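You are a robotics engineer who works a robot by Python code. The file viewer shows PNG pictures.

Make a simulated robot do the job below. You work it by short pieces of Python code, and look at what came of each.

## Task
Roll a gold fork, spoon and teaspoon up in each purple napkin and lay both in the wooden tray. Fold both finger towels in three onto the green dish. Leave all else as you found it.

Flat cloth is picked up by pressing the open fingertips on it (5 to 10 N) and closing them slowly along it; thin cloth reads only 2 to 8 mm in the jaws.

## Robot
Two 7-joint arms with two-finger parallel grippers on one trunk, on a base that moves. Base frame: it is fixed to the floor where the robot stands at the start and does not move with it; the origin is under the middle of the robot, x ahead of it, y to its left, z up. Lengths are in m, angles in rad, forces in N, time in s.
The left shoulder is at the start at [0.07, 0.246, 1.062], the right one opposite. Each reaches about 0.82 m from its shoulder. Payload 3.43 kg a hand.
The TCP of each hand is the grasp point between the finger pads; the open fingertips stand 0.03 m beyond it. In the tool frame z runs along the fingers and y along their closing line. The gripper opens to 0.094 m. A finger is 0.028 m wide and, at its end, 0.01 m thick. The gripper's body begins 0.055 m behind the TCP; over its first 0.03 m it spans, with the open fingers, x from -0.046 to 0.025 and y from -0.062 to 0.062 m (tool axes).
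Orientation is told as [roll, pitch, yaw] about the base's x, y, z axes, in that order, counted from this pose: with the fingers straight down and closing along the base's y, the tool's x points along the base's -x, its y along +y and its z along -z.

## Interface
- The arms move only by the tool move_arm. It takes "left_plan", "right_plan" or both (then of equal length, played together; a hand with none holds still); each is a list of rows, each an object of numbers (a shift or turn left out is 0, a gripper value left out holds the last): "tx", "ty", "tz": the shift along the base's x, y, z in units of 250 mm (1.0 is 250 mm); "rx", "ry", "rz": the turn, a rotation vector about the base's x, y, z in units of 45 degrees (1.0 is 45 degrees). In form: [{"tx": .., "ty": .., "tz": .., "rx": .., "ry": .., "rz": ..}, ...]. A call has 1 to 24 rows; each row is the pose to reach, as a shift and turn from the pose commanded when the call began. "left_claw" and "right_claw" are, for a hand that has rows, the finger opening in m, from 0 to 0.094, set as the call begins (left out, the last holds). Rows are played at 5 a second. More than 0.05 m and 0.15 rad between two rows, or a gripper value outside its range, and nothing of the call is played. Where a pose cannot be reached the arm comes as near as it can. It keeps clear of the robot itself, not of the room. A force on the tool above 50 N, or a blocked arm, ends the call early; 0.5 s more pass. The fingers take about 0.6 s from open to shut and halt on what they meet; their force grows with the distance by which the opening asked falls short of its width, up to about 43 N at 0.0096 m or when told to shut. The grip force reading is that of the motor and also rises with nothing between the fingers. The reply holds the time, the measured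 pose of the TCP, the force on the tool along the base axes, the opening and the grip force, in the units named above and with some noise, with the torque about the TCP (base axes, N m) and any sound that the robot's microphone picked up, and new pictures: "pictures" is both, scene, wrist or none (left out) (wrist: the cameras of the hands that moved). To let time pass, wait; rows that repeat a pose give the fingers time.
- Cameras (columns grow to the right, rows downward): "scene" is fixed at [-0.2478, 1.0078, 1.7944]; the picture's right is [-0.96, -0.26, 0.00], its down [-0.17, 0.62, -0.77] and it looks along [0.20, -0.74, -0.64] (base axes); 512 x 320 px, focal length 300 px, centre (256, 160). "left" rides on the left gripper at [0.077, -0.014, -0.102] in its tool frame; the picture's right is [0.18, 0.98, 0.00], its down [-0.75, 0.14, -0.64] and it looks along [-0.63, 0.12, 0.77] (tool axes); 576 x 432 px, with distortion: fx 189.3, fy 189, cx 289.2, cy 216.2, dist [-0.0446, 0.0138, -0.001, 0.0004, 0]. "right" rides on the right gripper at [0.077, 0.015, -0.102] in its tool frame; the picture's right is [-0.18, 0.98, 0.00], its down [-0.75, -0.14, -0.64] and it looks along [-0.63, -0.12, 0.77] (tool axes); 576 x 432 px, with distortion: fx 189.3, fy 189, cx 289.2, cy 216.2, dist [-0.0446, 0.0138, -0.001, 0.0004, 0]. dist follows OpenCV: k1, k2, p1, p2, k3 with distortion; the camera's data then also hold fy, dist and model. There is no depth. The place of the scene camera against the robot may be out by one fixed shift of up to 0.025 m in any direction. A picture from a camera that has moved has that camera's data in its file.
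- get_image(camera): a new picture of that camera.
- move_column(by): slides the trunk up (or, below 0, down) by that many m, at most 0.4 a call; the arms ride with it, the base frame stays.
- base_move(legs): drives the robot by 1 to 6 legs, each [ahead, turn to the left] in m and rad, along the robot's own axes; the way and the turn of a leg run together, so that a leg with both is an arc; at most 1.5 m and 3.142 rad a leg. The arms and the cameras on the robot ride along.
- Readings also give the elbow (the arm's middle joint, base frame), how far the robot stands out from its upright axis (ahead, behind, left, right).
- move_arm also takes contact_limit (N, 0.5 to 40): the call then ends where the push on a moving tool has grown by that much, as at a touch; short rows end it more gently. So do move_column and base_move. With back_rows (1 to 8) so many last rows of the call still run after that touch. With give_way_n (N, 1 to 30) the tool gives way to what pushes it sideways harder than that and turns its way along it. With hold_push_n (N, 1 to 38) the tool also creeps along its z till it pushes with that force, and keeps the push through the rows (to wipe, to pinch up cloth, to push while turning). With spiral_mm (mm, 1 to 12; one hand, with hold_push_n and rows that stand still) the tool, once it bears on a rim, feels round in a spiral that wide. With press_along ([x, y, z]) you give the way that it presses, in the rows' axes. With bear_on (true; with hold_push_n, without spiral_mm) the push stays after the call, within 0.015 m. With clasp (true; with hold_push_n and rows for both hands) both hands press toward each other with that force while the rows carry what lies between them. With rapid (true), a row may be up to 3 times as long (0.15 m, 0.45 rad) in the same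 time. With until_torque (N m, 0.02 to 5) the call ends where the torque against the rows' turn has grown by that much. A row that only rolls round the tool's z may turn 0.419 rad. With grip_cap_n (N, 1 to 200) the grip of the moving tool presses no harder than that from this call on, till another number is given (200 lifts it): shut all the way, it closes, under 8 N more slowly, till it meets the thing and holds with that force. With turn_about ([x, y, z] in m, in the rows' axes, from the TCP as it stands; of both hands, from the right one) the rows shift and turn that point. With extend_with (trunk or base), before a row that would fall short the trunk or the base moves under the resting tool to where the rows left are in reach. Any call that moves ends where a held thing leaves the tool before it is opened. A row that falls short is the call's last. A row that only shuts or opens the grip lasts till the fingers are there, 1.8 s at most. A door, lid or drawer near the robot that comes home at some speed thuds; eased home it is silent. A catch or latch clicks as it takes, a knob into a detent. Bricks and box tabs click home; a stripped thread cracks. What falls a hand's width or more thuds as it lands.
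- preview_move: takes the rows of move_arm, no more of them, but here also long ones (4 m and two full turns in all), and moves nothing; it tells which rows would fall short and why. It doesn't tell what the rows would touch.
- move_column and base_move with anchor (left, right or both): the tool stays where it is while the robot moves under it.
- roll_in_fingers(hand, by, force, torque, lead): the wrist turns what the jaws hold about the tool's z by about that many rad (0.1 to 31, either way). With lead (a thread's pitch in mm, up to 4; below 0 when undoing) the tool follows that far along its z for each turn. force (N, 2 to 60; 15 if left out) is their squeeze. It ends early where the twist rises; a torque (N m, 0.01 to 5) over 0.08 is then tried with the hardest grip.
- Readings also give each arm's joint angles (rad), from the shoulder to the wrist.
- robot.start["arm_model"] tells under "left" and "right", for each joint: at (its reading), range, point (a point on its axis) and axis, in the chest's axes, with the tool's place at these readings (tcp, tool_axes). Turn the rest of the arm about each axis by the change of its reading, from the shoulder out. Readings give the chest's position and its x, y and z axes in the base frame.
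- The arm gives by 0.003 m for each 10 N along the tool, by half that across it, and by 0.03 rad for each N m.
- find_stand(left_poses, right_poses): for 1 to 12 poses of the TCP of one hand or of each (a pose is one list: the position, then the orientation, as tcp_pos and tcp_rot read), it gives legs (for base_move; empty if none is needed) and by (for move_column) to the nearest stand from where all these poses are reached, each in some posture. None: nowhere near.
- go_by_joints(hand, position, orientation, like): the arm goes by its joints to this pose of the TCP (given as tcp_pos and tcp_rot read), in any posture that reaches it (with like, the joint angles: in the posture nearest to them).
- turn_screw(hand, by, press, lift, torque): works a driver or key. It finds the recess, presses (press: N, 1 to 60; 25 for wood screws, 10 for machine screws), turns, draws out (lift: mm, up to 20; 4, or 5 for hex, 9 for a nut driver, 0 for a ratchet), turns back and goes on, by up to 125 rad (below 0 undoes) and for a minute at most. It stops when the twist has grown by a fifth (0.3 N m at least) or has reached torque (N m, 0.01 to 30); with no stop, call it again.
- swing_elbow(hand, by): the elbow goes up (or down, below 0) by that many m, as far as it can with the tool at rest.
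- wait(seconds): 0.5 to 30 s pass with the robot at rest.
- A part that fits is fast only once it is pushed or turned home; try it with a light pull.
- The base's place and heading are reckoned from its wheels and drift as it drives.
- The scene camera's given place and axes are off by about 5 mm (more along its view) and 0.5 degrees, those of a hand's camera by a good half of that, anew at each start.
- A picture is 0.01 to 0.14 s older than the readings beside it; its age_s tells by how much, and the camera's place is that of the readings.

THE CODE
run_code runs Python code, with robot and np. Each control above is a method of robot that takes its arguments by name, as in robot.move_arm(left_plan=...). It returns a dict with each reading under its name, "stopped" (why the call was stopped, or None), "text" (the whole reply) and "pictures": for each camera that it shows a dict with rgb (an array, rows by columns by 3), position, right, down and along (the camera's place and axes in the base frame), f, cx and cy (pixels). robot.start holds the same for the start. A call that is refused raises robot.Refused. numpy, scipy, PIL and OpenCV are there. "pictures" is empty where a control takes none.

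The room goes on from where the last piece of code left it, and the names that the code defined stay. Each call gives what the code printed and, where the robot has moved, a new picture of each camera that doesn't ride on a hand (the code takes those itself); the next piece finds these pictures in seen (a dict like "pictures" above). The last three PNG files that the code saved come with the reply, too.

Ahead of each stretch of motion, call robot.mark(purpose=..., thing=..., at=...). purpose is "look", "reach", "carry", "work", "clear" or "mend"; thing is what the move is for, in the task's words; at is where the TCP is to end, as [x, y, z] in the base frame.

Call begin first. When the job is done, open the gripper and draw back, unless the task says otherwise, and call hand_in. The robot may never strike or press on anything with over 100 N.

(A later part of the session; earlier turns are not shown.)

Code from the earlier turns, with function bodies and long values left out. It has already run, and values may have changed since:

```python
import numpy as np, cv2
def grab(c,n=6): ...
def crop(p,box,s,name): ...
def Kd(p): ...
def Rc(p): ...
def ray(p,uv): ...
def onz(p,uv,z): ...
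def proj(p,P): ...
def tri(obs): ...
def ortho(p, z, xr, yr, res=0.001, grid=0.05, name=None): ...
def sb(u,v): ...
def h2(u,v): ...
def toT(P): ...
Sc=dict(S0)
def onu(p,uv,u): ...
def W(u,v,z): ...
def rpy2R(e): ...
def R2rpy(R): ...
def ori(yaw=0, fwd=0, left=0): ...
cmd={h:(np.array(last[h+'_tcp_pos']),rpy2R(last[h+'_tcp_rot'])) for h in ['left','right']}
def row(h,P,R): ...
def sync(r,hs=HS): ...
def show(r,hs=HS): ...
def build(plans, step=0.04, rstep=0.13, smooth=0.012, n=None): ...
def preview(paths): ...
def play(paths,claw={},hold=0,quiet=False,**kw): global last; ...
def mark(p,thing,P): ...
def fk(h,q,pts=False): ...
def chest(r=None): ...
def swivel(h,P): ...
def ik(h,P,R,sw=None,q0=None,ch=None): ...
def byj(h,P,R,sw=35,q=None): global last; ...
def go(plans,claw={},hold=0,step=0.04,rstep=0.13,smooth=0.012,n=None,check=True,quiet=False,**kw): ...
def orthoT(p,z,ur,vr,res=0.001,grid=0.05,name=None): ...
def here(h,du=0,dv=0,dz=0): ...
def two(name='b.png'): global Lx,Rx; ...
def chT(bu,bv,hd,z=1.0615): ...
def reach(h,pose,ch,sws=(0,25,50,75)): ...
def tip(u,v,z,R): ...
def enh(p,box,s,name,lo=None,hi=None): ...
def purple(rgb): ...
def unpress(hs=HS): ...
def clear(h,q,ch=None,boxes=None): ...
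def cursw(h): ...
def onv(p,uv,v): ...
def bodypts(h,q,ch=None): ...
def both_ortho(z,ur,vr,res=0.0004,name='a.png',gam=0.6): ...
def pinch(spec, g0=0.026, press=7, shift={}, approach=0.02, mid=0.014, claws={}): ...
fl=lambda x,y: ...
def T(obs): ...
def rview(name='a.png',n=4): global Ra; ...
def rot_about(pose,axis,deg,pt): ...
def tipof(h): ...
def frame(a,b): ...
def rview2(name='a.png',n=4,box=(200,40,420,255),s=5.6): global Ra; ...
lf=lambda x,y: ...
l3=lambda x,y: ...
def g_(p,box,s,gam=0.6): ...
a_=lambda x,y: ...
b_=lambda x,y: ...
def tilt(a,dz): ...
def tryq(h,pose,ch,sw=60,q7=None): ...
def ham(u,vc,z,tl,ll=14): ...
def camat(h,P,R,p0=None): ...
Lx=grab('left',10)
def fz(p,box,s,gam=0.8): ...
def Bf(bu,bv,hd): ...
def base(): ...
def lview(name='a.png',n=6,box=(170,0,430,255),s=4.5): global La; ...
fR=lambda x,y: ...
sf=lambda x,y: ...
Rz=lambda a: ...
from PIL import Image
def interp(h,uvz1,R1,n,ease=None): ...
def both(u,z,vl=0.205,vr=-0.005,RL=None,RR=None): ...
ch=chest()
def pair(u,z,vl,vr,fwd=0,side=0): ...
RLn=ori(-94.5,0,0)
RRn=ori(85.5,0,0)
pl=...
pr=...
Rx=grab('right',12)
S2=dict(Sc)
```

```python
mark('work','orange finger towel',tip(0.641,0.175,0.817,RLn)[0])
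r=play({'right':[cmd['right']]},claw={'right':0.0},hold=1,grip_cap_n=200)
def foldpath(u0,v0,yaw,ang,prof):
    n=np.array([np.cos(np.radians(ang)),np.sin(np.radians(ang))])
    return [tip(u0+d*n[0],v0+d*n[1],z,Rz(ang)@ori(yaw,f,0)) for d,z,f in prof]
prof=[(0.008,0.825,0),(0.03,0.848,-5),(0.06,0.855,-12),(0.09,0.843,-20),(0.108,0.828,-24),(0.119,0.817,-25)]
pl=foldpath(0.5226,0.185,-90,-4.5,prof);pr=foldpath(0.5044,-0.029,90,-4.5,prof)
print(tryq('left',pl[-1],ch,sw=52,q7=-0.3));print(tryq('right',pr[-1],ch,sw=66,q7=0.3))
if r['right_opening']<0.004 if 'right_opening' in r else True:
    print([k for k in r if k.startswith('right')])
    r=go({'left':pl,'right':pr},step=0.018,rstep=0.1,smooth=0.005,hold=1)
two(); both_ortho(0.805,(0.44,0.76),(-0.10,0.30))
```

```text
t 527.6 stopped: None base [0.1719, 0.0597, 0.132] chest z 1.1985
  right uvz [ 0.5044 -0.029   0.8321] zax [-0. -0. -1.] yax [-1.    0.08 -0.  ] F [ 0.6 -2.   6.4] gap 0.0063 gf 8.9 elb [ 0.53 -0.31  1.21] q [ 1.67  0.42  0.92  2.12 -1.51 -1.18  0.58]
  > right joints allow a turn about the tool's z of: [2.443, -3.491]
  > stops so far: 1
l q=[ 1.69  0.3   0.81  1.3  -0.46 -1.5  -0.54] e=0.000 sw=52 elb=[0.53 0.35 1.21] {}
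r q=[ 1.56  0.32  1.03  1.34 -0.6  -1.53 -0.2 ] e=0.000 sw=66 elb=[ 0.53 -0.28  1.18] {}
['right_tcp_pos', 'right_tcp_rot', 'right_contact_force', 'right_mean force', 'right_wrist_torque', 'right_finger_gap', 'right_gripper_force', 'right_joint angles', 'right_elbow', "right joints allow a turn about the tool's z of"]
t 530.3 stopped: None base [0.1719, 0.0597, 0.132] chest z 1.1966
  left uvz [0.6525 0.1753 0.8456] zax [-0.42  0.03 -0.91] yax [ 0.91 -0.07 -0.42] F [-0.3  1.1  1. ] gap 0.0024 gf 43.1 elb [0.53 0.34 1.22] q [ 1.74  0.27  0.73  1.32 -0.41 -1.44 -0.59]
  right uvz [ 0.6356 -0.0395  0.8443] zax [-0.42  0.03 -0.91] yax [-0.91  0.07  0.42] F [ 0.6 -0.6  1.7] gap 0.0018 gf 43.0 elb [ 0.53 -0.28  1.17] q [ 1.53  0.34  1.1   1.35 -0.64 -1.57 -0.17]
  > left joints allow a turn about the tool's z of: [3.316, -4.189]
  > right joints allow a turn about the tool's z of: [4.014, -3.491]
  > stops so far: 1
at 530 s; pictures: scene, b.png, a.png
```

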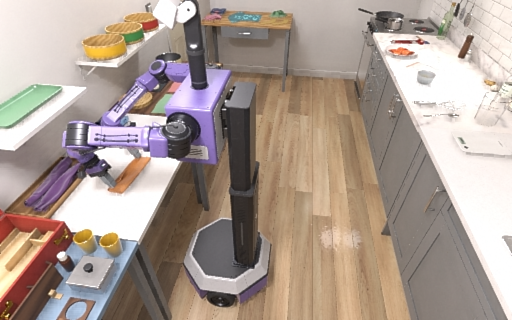

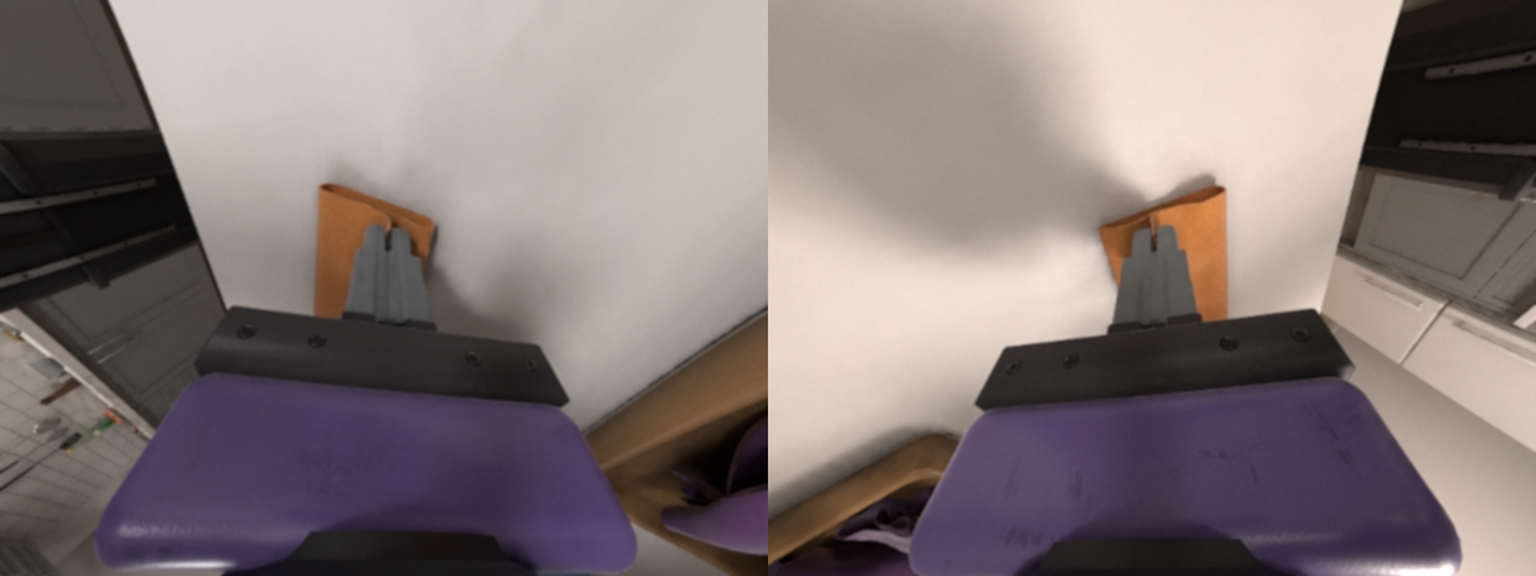

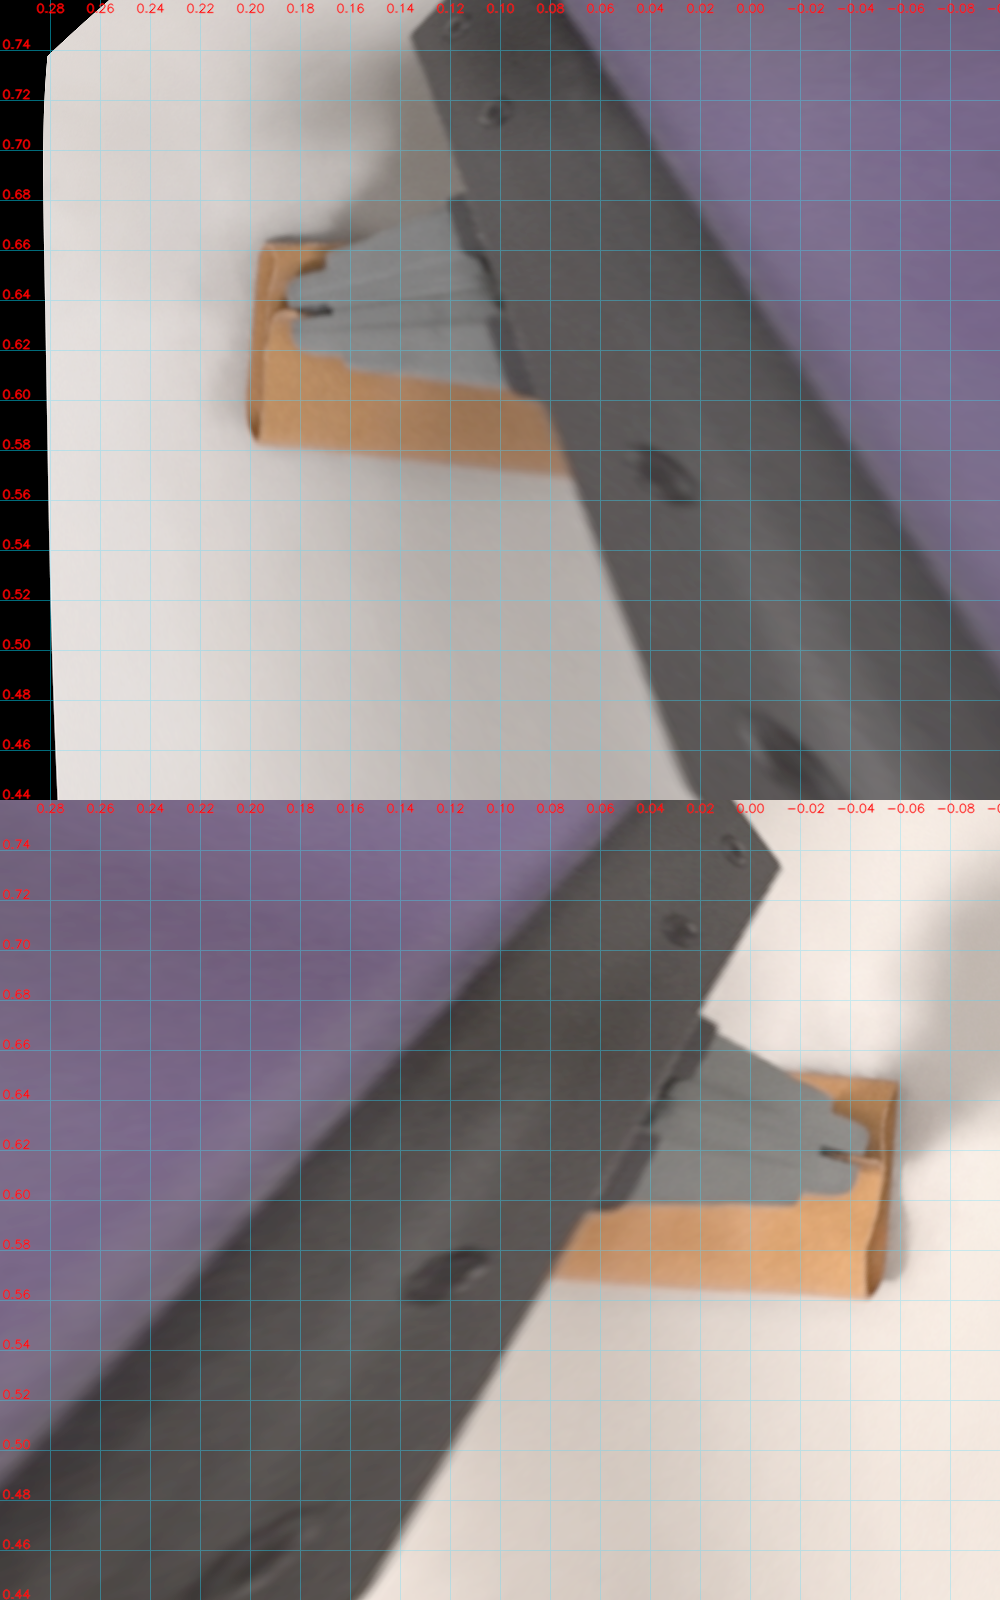

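```python
RLe=Rz(-4.5)@ori(0,0,-8);RRe=Rz(-4.5)@ori(0,0,8)
pl=[tip(0.666,0.173,0.816,Rz(-4.5)@ori(-90,-18,0)),tip(0.682,0.173,0.822,Rz(-4.5)@ori(-88,-12,0)),tip(0.67,0.178,0.85,Rz(-4.5)@ori(-65,-6,-2)),tip(0.623,0.186,0.845,RLe)]
pr=[tip(0.649,-0.041,0.816,Rz(-4.5)@ori(90,-18,0)),tip(0.665,-0.042,0.822,Rz(-4.5)@ori(88,-12,0)),tip(0.653,-0.042,0.85,Rz(-4.5)@ori(65,-6,2)),tip(0.605,-0.043,0.845,RRe)]
print(preview(build({'left':pl,'right':pr},step=0.018,rstep=0.13,smooth=0.005)))
mark('reach','orange finger towel',pl[-1][0])
r=play({'left':[cmd['left']],'right':[cmd['right']]},claw={'left':0.032,'right':0.032},hold=1,quiet=True)
r=go({'left':pl,'right':pr},step=0.018,rstep=0.13,smooth=0.005,hold=1)
two(); both_ortho(0.806,(0.48,0.76),(-0.10,0.26))
```

```text
every row is in reach
t 534.8 stopped: None base [0.1719, 0.0597, 0.132] chest z 1.1976
  left uvz [0.6234 0.1909 0.8754] zax [-0.01 -0.14 -0.99] yax [ 0.08  0.99 -0.14] F [0.4 0.1 0.4] gap 0.0322 gf 0.0 elb [0.49 0.34 1.35] q [ 2.22  0.22  0.33  1.92 -0.54 -0.49  0.69]
  right uvz [ 0.6051 -0.0476  0.8747] zax [ 0.01  0.14 -0.99] yax [0.08 0.99 0.14] F [ 0.6 -0.7  0.6] gap 0.0318 gf 0.0 elb [ 0.51 -0.31  1.28] q [ 1.96  0.44  0.74  1.95 -1.18 -0.83  1.6 ]
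  > left joints allow a turn about the tool's z of: [4.363, -3.316]
  > right joints allow a turn about the tool's z of: [2.793, -4.712]
  > stops so far: 1
at 535 s; pictures: scene, b.png, a.png
```

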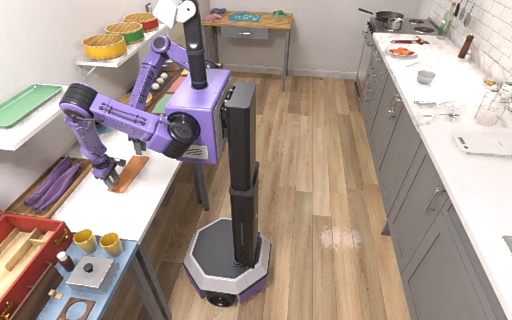

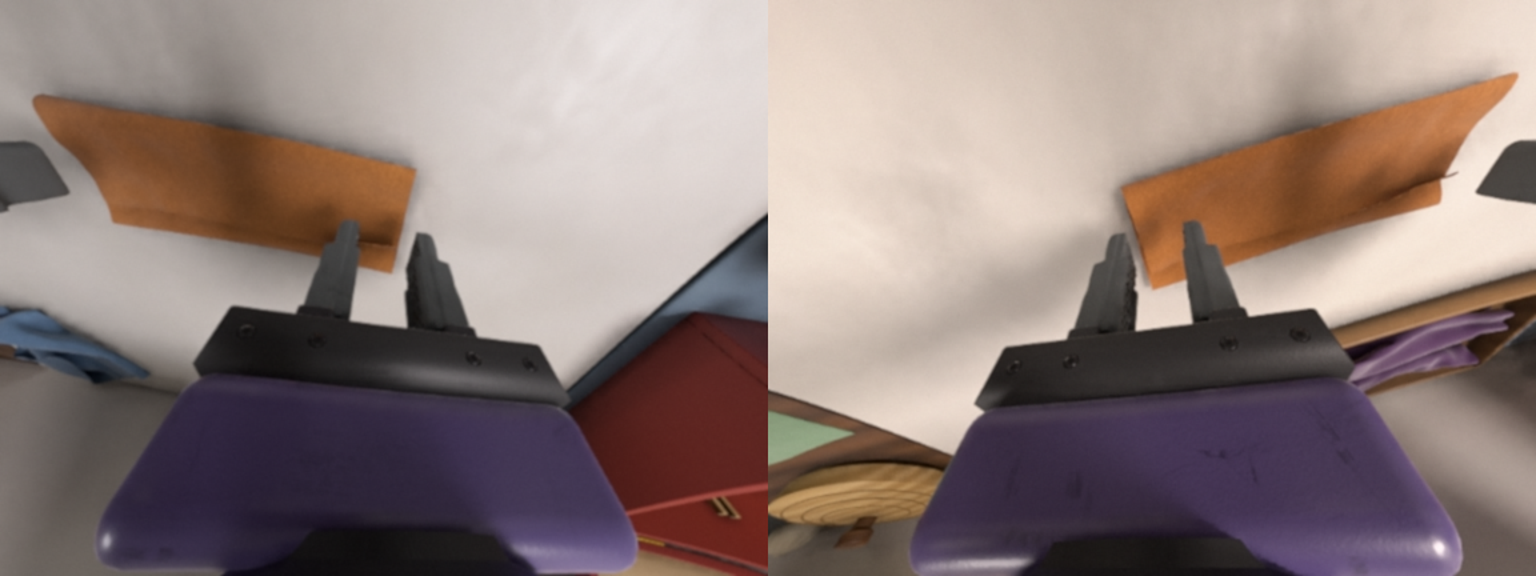

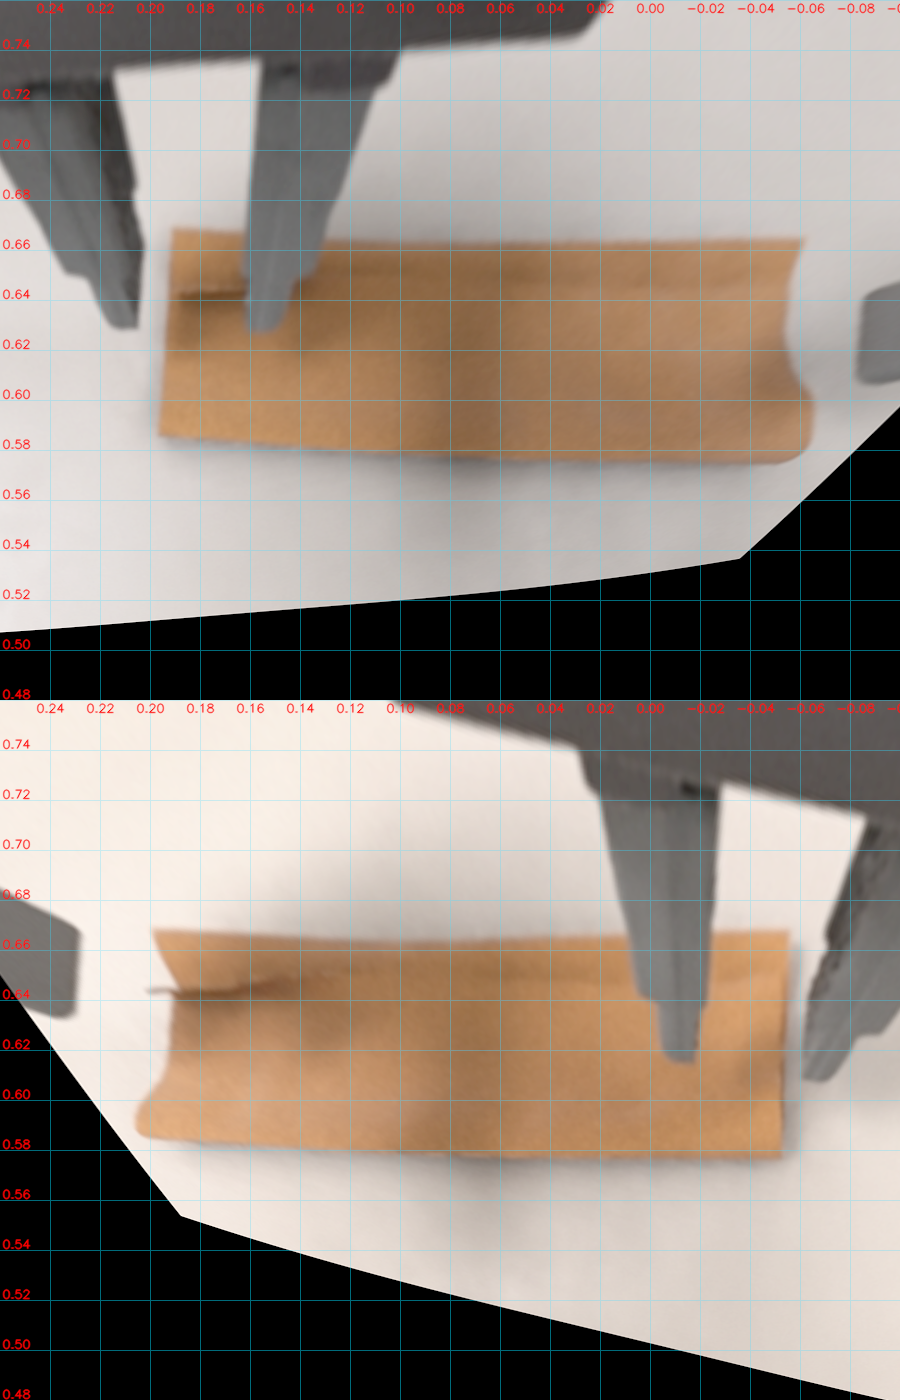

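```python
def pinch2(spec,g0=0.032,z0=0.806,press=7,dirs={},k=0.8,steps=(0.023,0.014,0.0),gend=0.005):
    hs=list(spec)
    go({h:[tip(u,v,z0+0.022,R),tip(u,v,z0+0.009,R),tip(u,v,z0,R)] for h,(u,v,R) in spec.items()},claw={h:g0 for h in hs},step=0.022,smooth=0.005,quiet=True)
    r=play({h:[cmd[h]] for h in hs},hold=2,hold_push_n=press)
    g=g0
    for s_ in steps:
        d=k*(g-max(s_,gend))/2;g=s_
        r=play({h:[here(h,*(np.array(dirs.get(h,(0,0)))*d))] for h in hs},claw={h:s_ for h in hs},hold=1 if s_==0 else 0,hold_push_n=press-(s_==0),quiet=s_>0)
    unpress(hs);return r
RLe=Rz(-3)@ori(0,0,-8);RRe=Rz(-1)@ori(0,0,8)
mark('reach','orange finger towel',tip(0.625,0.181,0.806,RLe)[0])
r=pinch2({'left':(0.624,0.181,RLe),'right':(0.621,-0.040,RRe)},dirs={'left':(0,-1),'right':(0,1)})
two(); Image.fromarray(np.hstack([g_(Lx,(200,100,380,260),4,0.8),g_(Rx,(200,100,380,260),4,0.8)])).save('a.png')
```

```text
t 537.0 stopped: None base [0.1719, 0.0597, 0.132] chest z 1.1987
  left uvz [0.6238 0.1856 0.8337] zax [-0.01 -0.14 -0.99] yax [ 0.06  0.99 -0.14] F [0.1 0.5 0.6] gap 0.0322 gf 0.1 elb [0.51 0.32 1.32] q [ 2.09  0.16  0.31  1.85 -0.56 -0.4   0.69]
  right uvz [ 0.6213 -0.0441  0.8341] zax [ 0.01  0.14 -0.99] yax [0.02 0.99 0.14] F [-0.2 -1.2  4.1] gap 0.0318 gf 0.0 elb [ 0.52 -0.3   1.25] q [ 1.82  0.39  0.76  1.81 -1.22 -0.81  1.48]
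  > left joints allow a turn about the tool's z of: [4.363, -3.491]
  > right joints allow a turn about the tool's z of: [2.967, -4.538]
  > stops so far: 1
t 540.2 stopped: None base [0.1719, 0.0597, 0.132] chest z 1.1986
  left uvz [0.6235 0.1744 0.833 ] zax [-0.   -0.14 -0.99] yax [ 0.05  0.99 -0.14] F [0.  1.7 4.9] gap 0.0046 gf 8.9 elb [0.51 0.31 1.32] q [ 2.09  0.12  0.32  1.84 -0.55 -0.39  0.71]
  right uvz [ 0.6207 -0.0328  0.8329] zax [ 0.01  0.14 -0.99] yax [0.02 0.99 0.14] F [ 0.9 -1.3  3.5] gap 0.0024 gf 43.3 elb [ 0.53 -0.29  1.25] q [ 1.81  0.36  0.76  1.79 -1.21 -0.8   1.5 ]
  > left joints allow a turn about the tool's z of: [4.363, -3.491]
  > right joints allow a turn about the tool's z of: [2.967, -4.538]
  > stops so far: 1
at 540 s; pictures: scene, b.png, a.png
```

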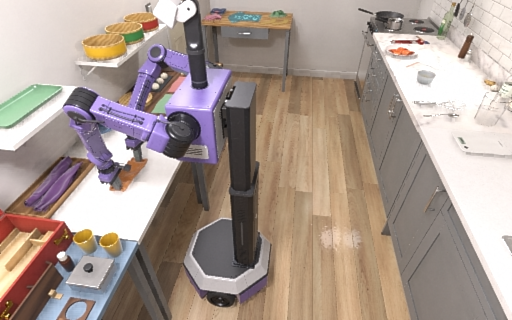

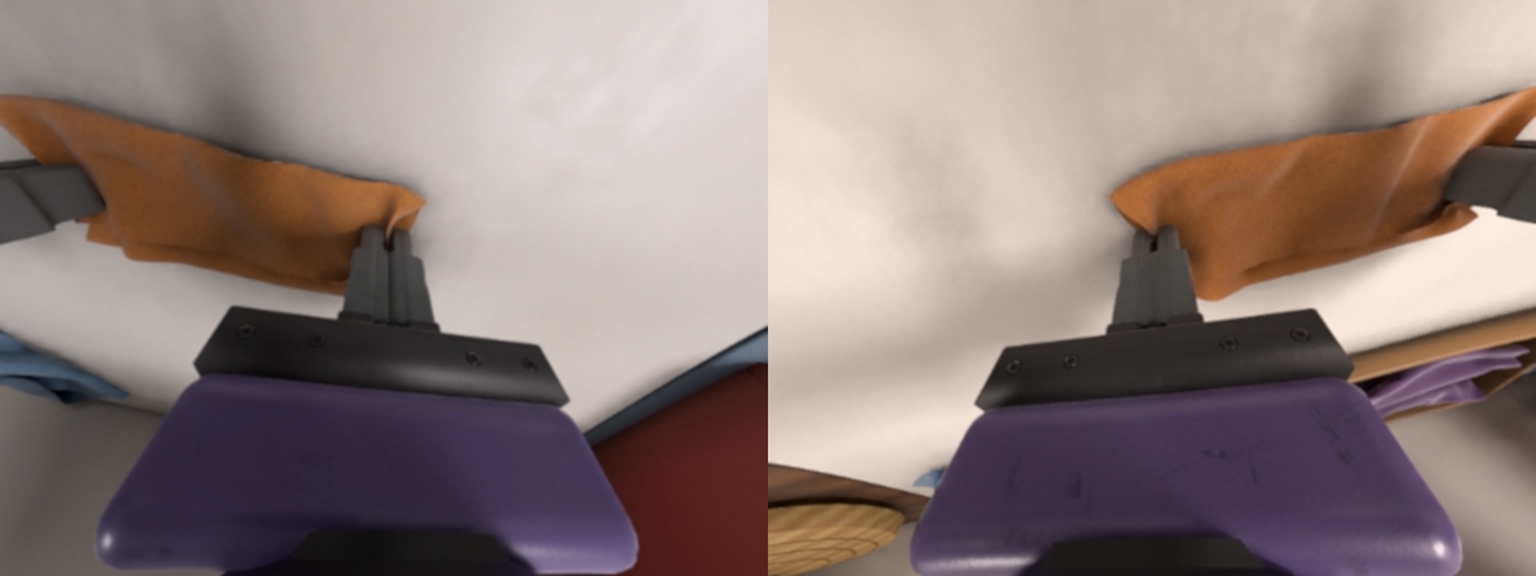

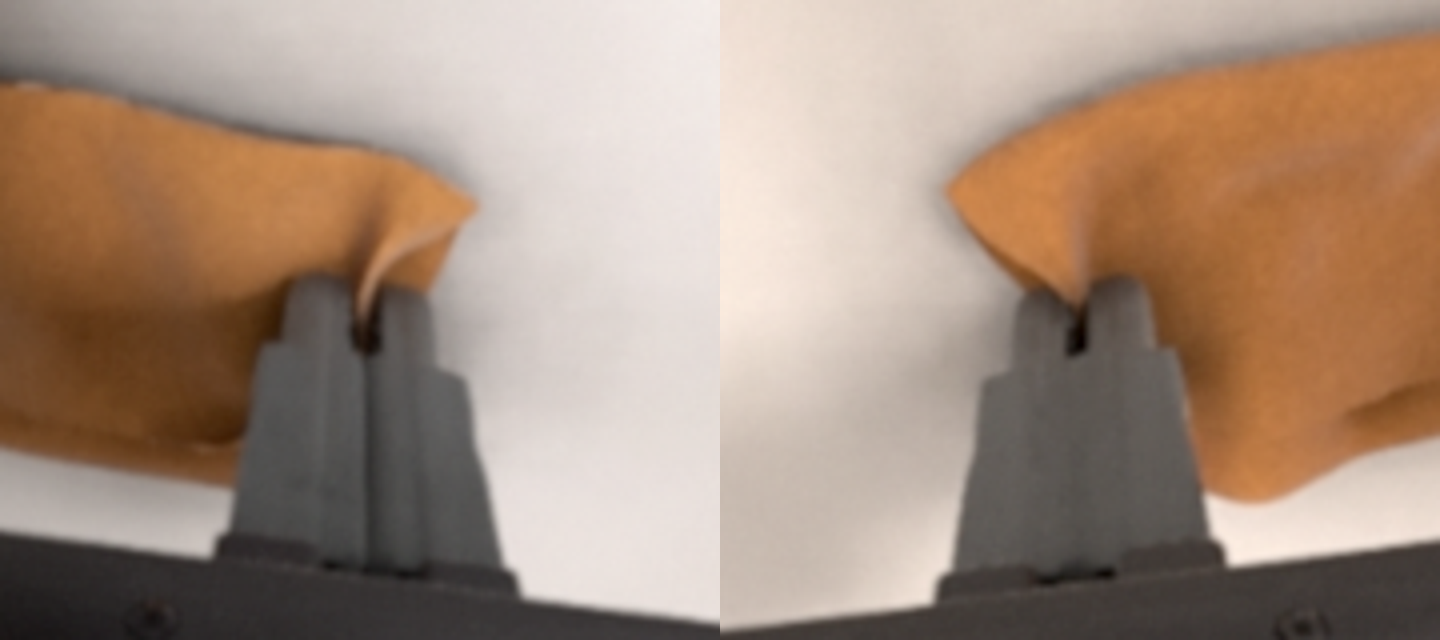

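```python
mark('carry','orange finger towel',here('left',0,0.006,0.02)[0])
r=go({'left':[here('left',0,0.002,0.004),here('left',0,0.007,0.02)],'right':[here('right',0,-0.002,0.004),here('right',0,-0.007,0.02)]},claw={'left':0.0,'right':0.0},step=0.006,smooth=0,hold=2,grip_cap_n=200)
two(); Image.fromarray(np.hstack([g_(Lx,(200,100,380,260),4,0.8),g_(Rx,(200,100,380,260),4,0.8)])).save('a.png')
S2=dict(Sc);S2['rgb']=grab('scene',8)['rgb'];crop(S2,(95,140,165,200),14,'s.png')
```

```text
t 541.6 stopped: None base [0.1719, 0.0597, 0.132] chest z 1.1986
  left uvz [0.6234 0.1813 0.8513] zax [-0.   -0.14 -0.99] yax [ 0.05  0.99 -0.14] F [ 1.  -0.2  0.7] gap 0.0046 gf 7.6 elb [0.5  0.32 1.33] q [ 2.15  0.16  0.32  1.88 -0.53 -0.42  0.7 ]
  right uvz [ 0.6211 -0.0396  0.8512] zax [ 0.01  0.14 -0.99] yax [0.02 0.99 0.14] F [ 0.3 -1.2  0.6] gap 0.0024 gf 42.9 elb [ 0.52 -0.3   1.26] q [ 1.87  0.39  0.76  1.84 -1.17 -0.83  1.49]
  > left joints allow a turn about the tool's z of: [4.363, -3.491]
  > right joints allow a turn about the tool's z of: [2.967, -4.538]
  > stops so far: 1
at 542 s; pictures: scene, b.png, a.png, s.png
```

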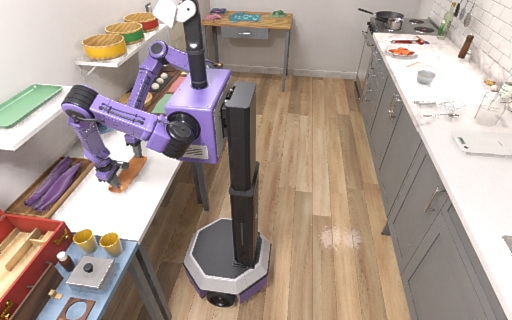

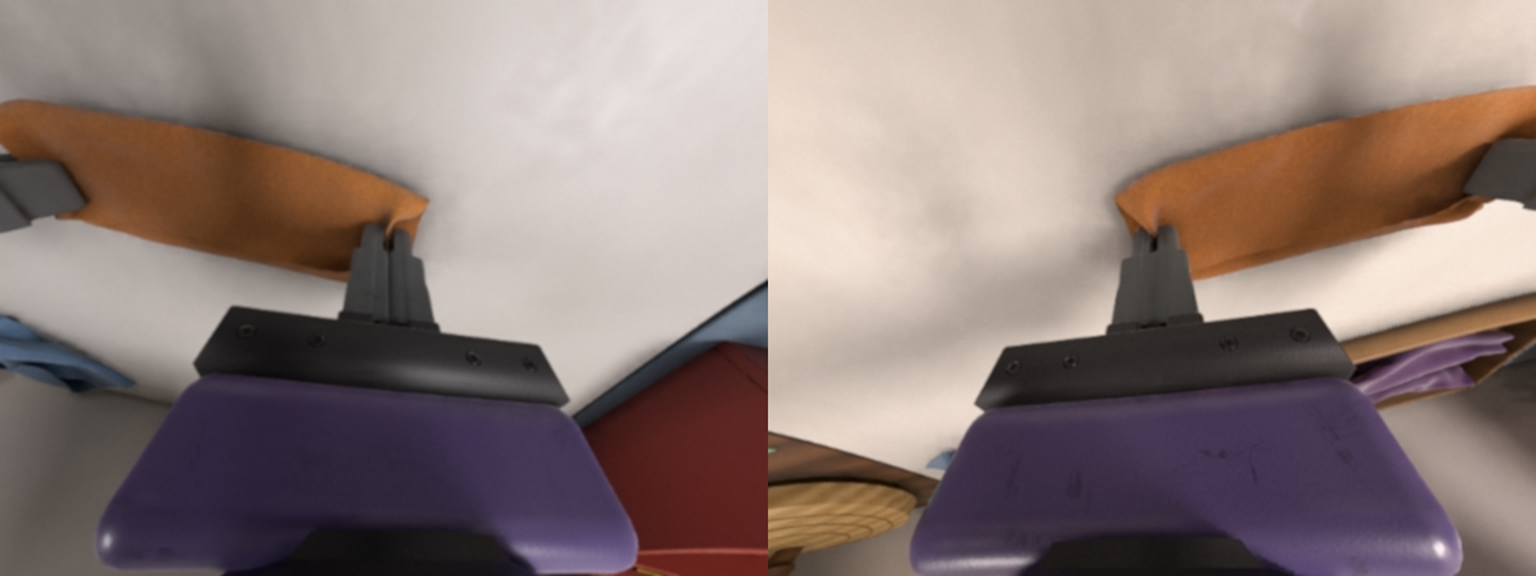

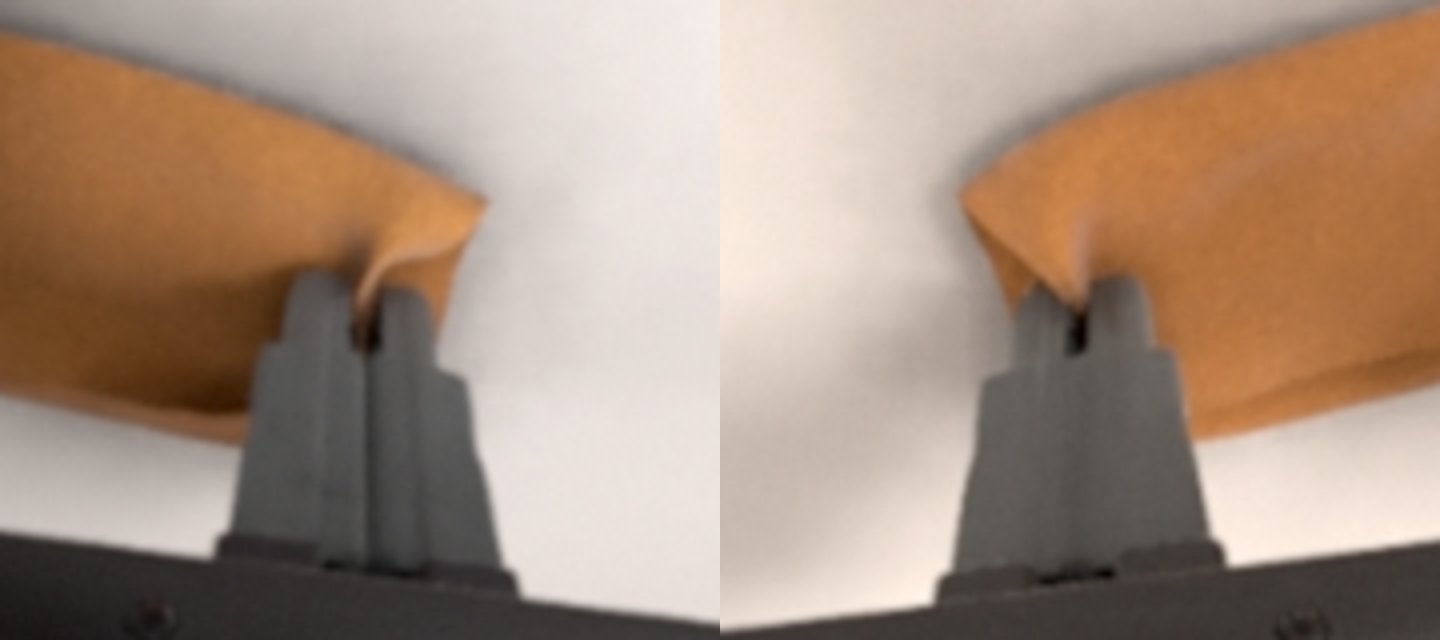

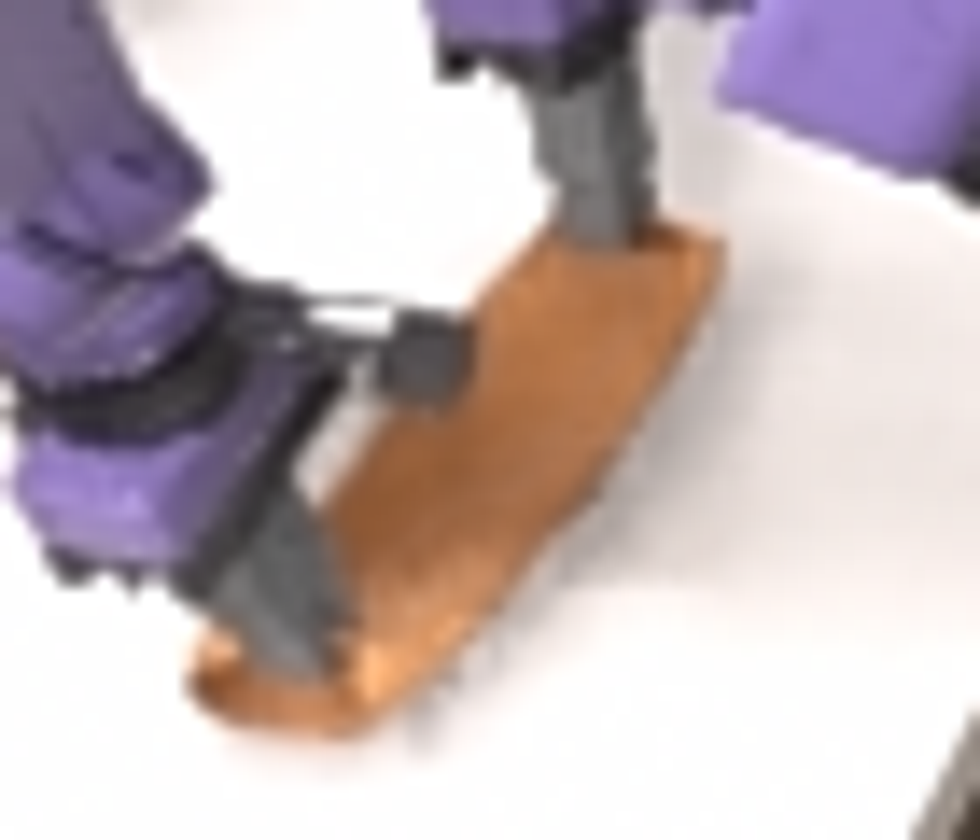

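```python
print(r['text'])
Image.fromarray(np.vstack([g_(Lx,(0,50,330,240),4,0.8),g_(Rx,(246,50,576,240),4,0.8)])).save('a.png')
```

```text
t: 541.6
left_tcp_pos: [0.5967, 0.2559, 0.8513]
left_tcp_rot: [-0.138, -0.004, 0.071]
left_contact_force: [1.0, -0.1, 0.7]
left_mean force: [0.35, 0.09, 0.82]
left_wrist_torque: [-0.01, 0.1, -0.02]
left_finger_gap: 0.0046
left_gripper_force: 7.6
left_joint angles: [2.147, 0.155, 0.319, 1.883, -0.532, -0.419, 0.702]
left_elbow: [0.459, 0.378, 1.332]
right_tcp_pos: [0.6213, 0.0364, 0.8512]
right_tcp_rot: [0.141, -0.003, 0.103]
right_contact_force: [0.4, -1.2, 0.6]
right_mean force: [0.32, -1.21, 0.6]
right_wrist_torque: [0.19, 0.08, -0.01]
right_finger_gap: 0.0024
right_gripper_force: 42.9
right_joint angles: [1.866, 0.393, 0.763, 1.836, -1.171, -0.826, 1.487]
right_elbow: [0.554, -0.235, 1.258]
left joints allow a turn about the tool's z of: [4.363, -3.491]
right joints allow a turn about the tool's z of: [2.967, -4.538]
trunk travel left (down, up): [-0.778, 0.062]
robot x, y, heading: [0.1719, 0.0597, 0.132]
stands out: [0.51, 0.27, 0.34, 0.41]
chest position: [0.1731, 0.0553, 1.1986]
chest axes: [[0.9912, 0.1321, -0.0001], [-0.1321, 0.9912, 0.0], [0.0001, 0.0001, 1.0]]
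stops so far: 1
at 542 s; pictures: a.png
```

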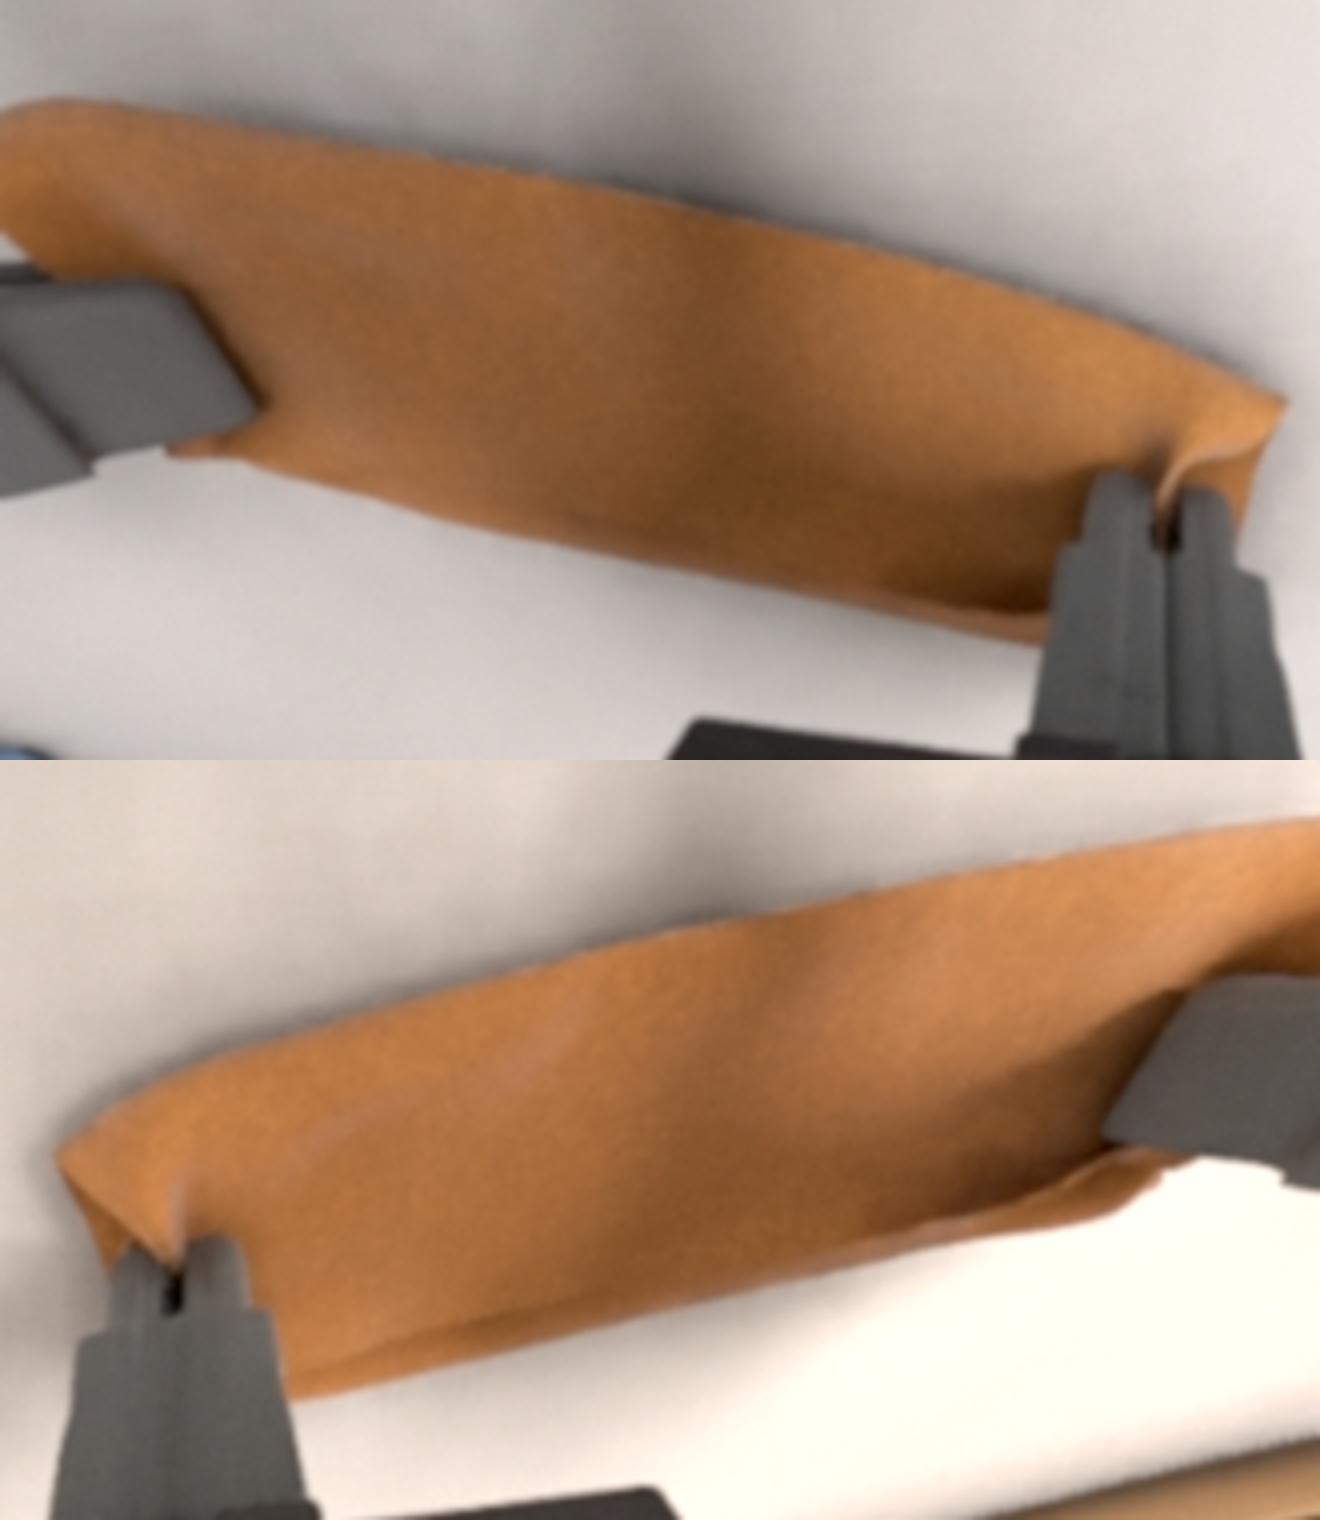

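```python
r=go({'left':[here('left',0,0.002,0.025)],'right':[here('right',0,-0.002,0.025)]},step=0.009,smooth=0,hold=2)
two(); Image.fromarray(np.vstack([g_(Lx,(0,50,330,240),4,0.8),g_(Rx,(246,50,576,240),4,0.8)])).save('a.png')
S2=dict(Sc);S2['rgb']=grab('scene',8)['rgb'];crop(S2,(95,135,165,195),14,'s.png')
```

```text
t 542.7 stopped: None base [0.1719, 0.0597, 0.132] chest z 1.1989
  left uvz [0.6232 0.1827 0.8755] zax [-0.   -0.14 -0.99] yax [ 0.05  0.99 -0.14] F [ 0.3 -1.5  0.6] gap 0.0046 gf 7.8 elb [0.49 0.33 1.35] q [ 2.22  0.18  0.33  1.92 -0.5  -0.47  0.7 ]
  right uvz [ 0.6209 -0.0417  0.8767] zax [ 0.01  0.14 -0.99] yax [0.02 0.99 0.14] F [ 0.1  1.2 -0.8] gap 0.0024 gf 42.9 elb [ 0.51 -0.31  1.27] q [ 1.92  0.43  0.79  1.88 -1.13 -0.87  1.48]
  > left joints allow a turn about the tool's z of: [4.363, -3.316]
  > right joints allow a turn about the tool's z of: [2.793, -4.712]
  > stops so far: 1
at 543 s; pictures: scene, b.png, a.png, s.png
```

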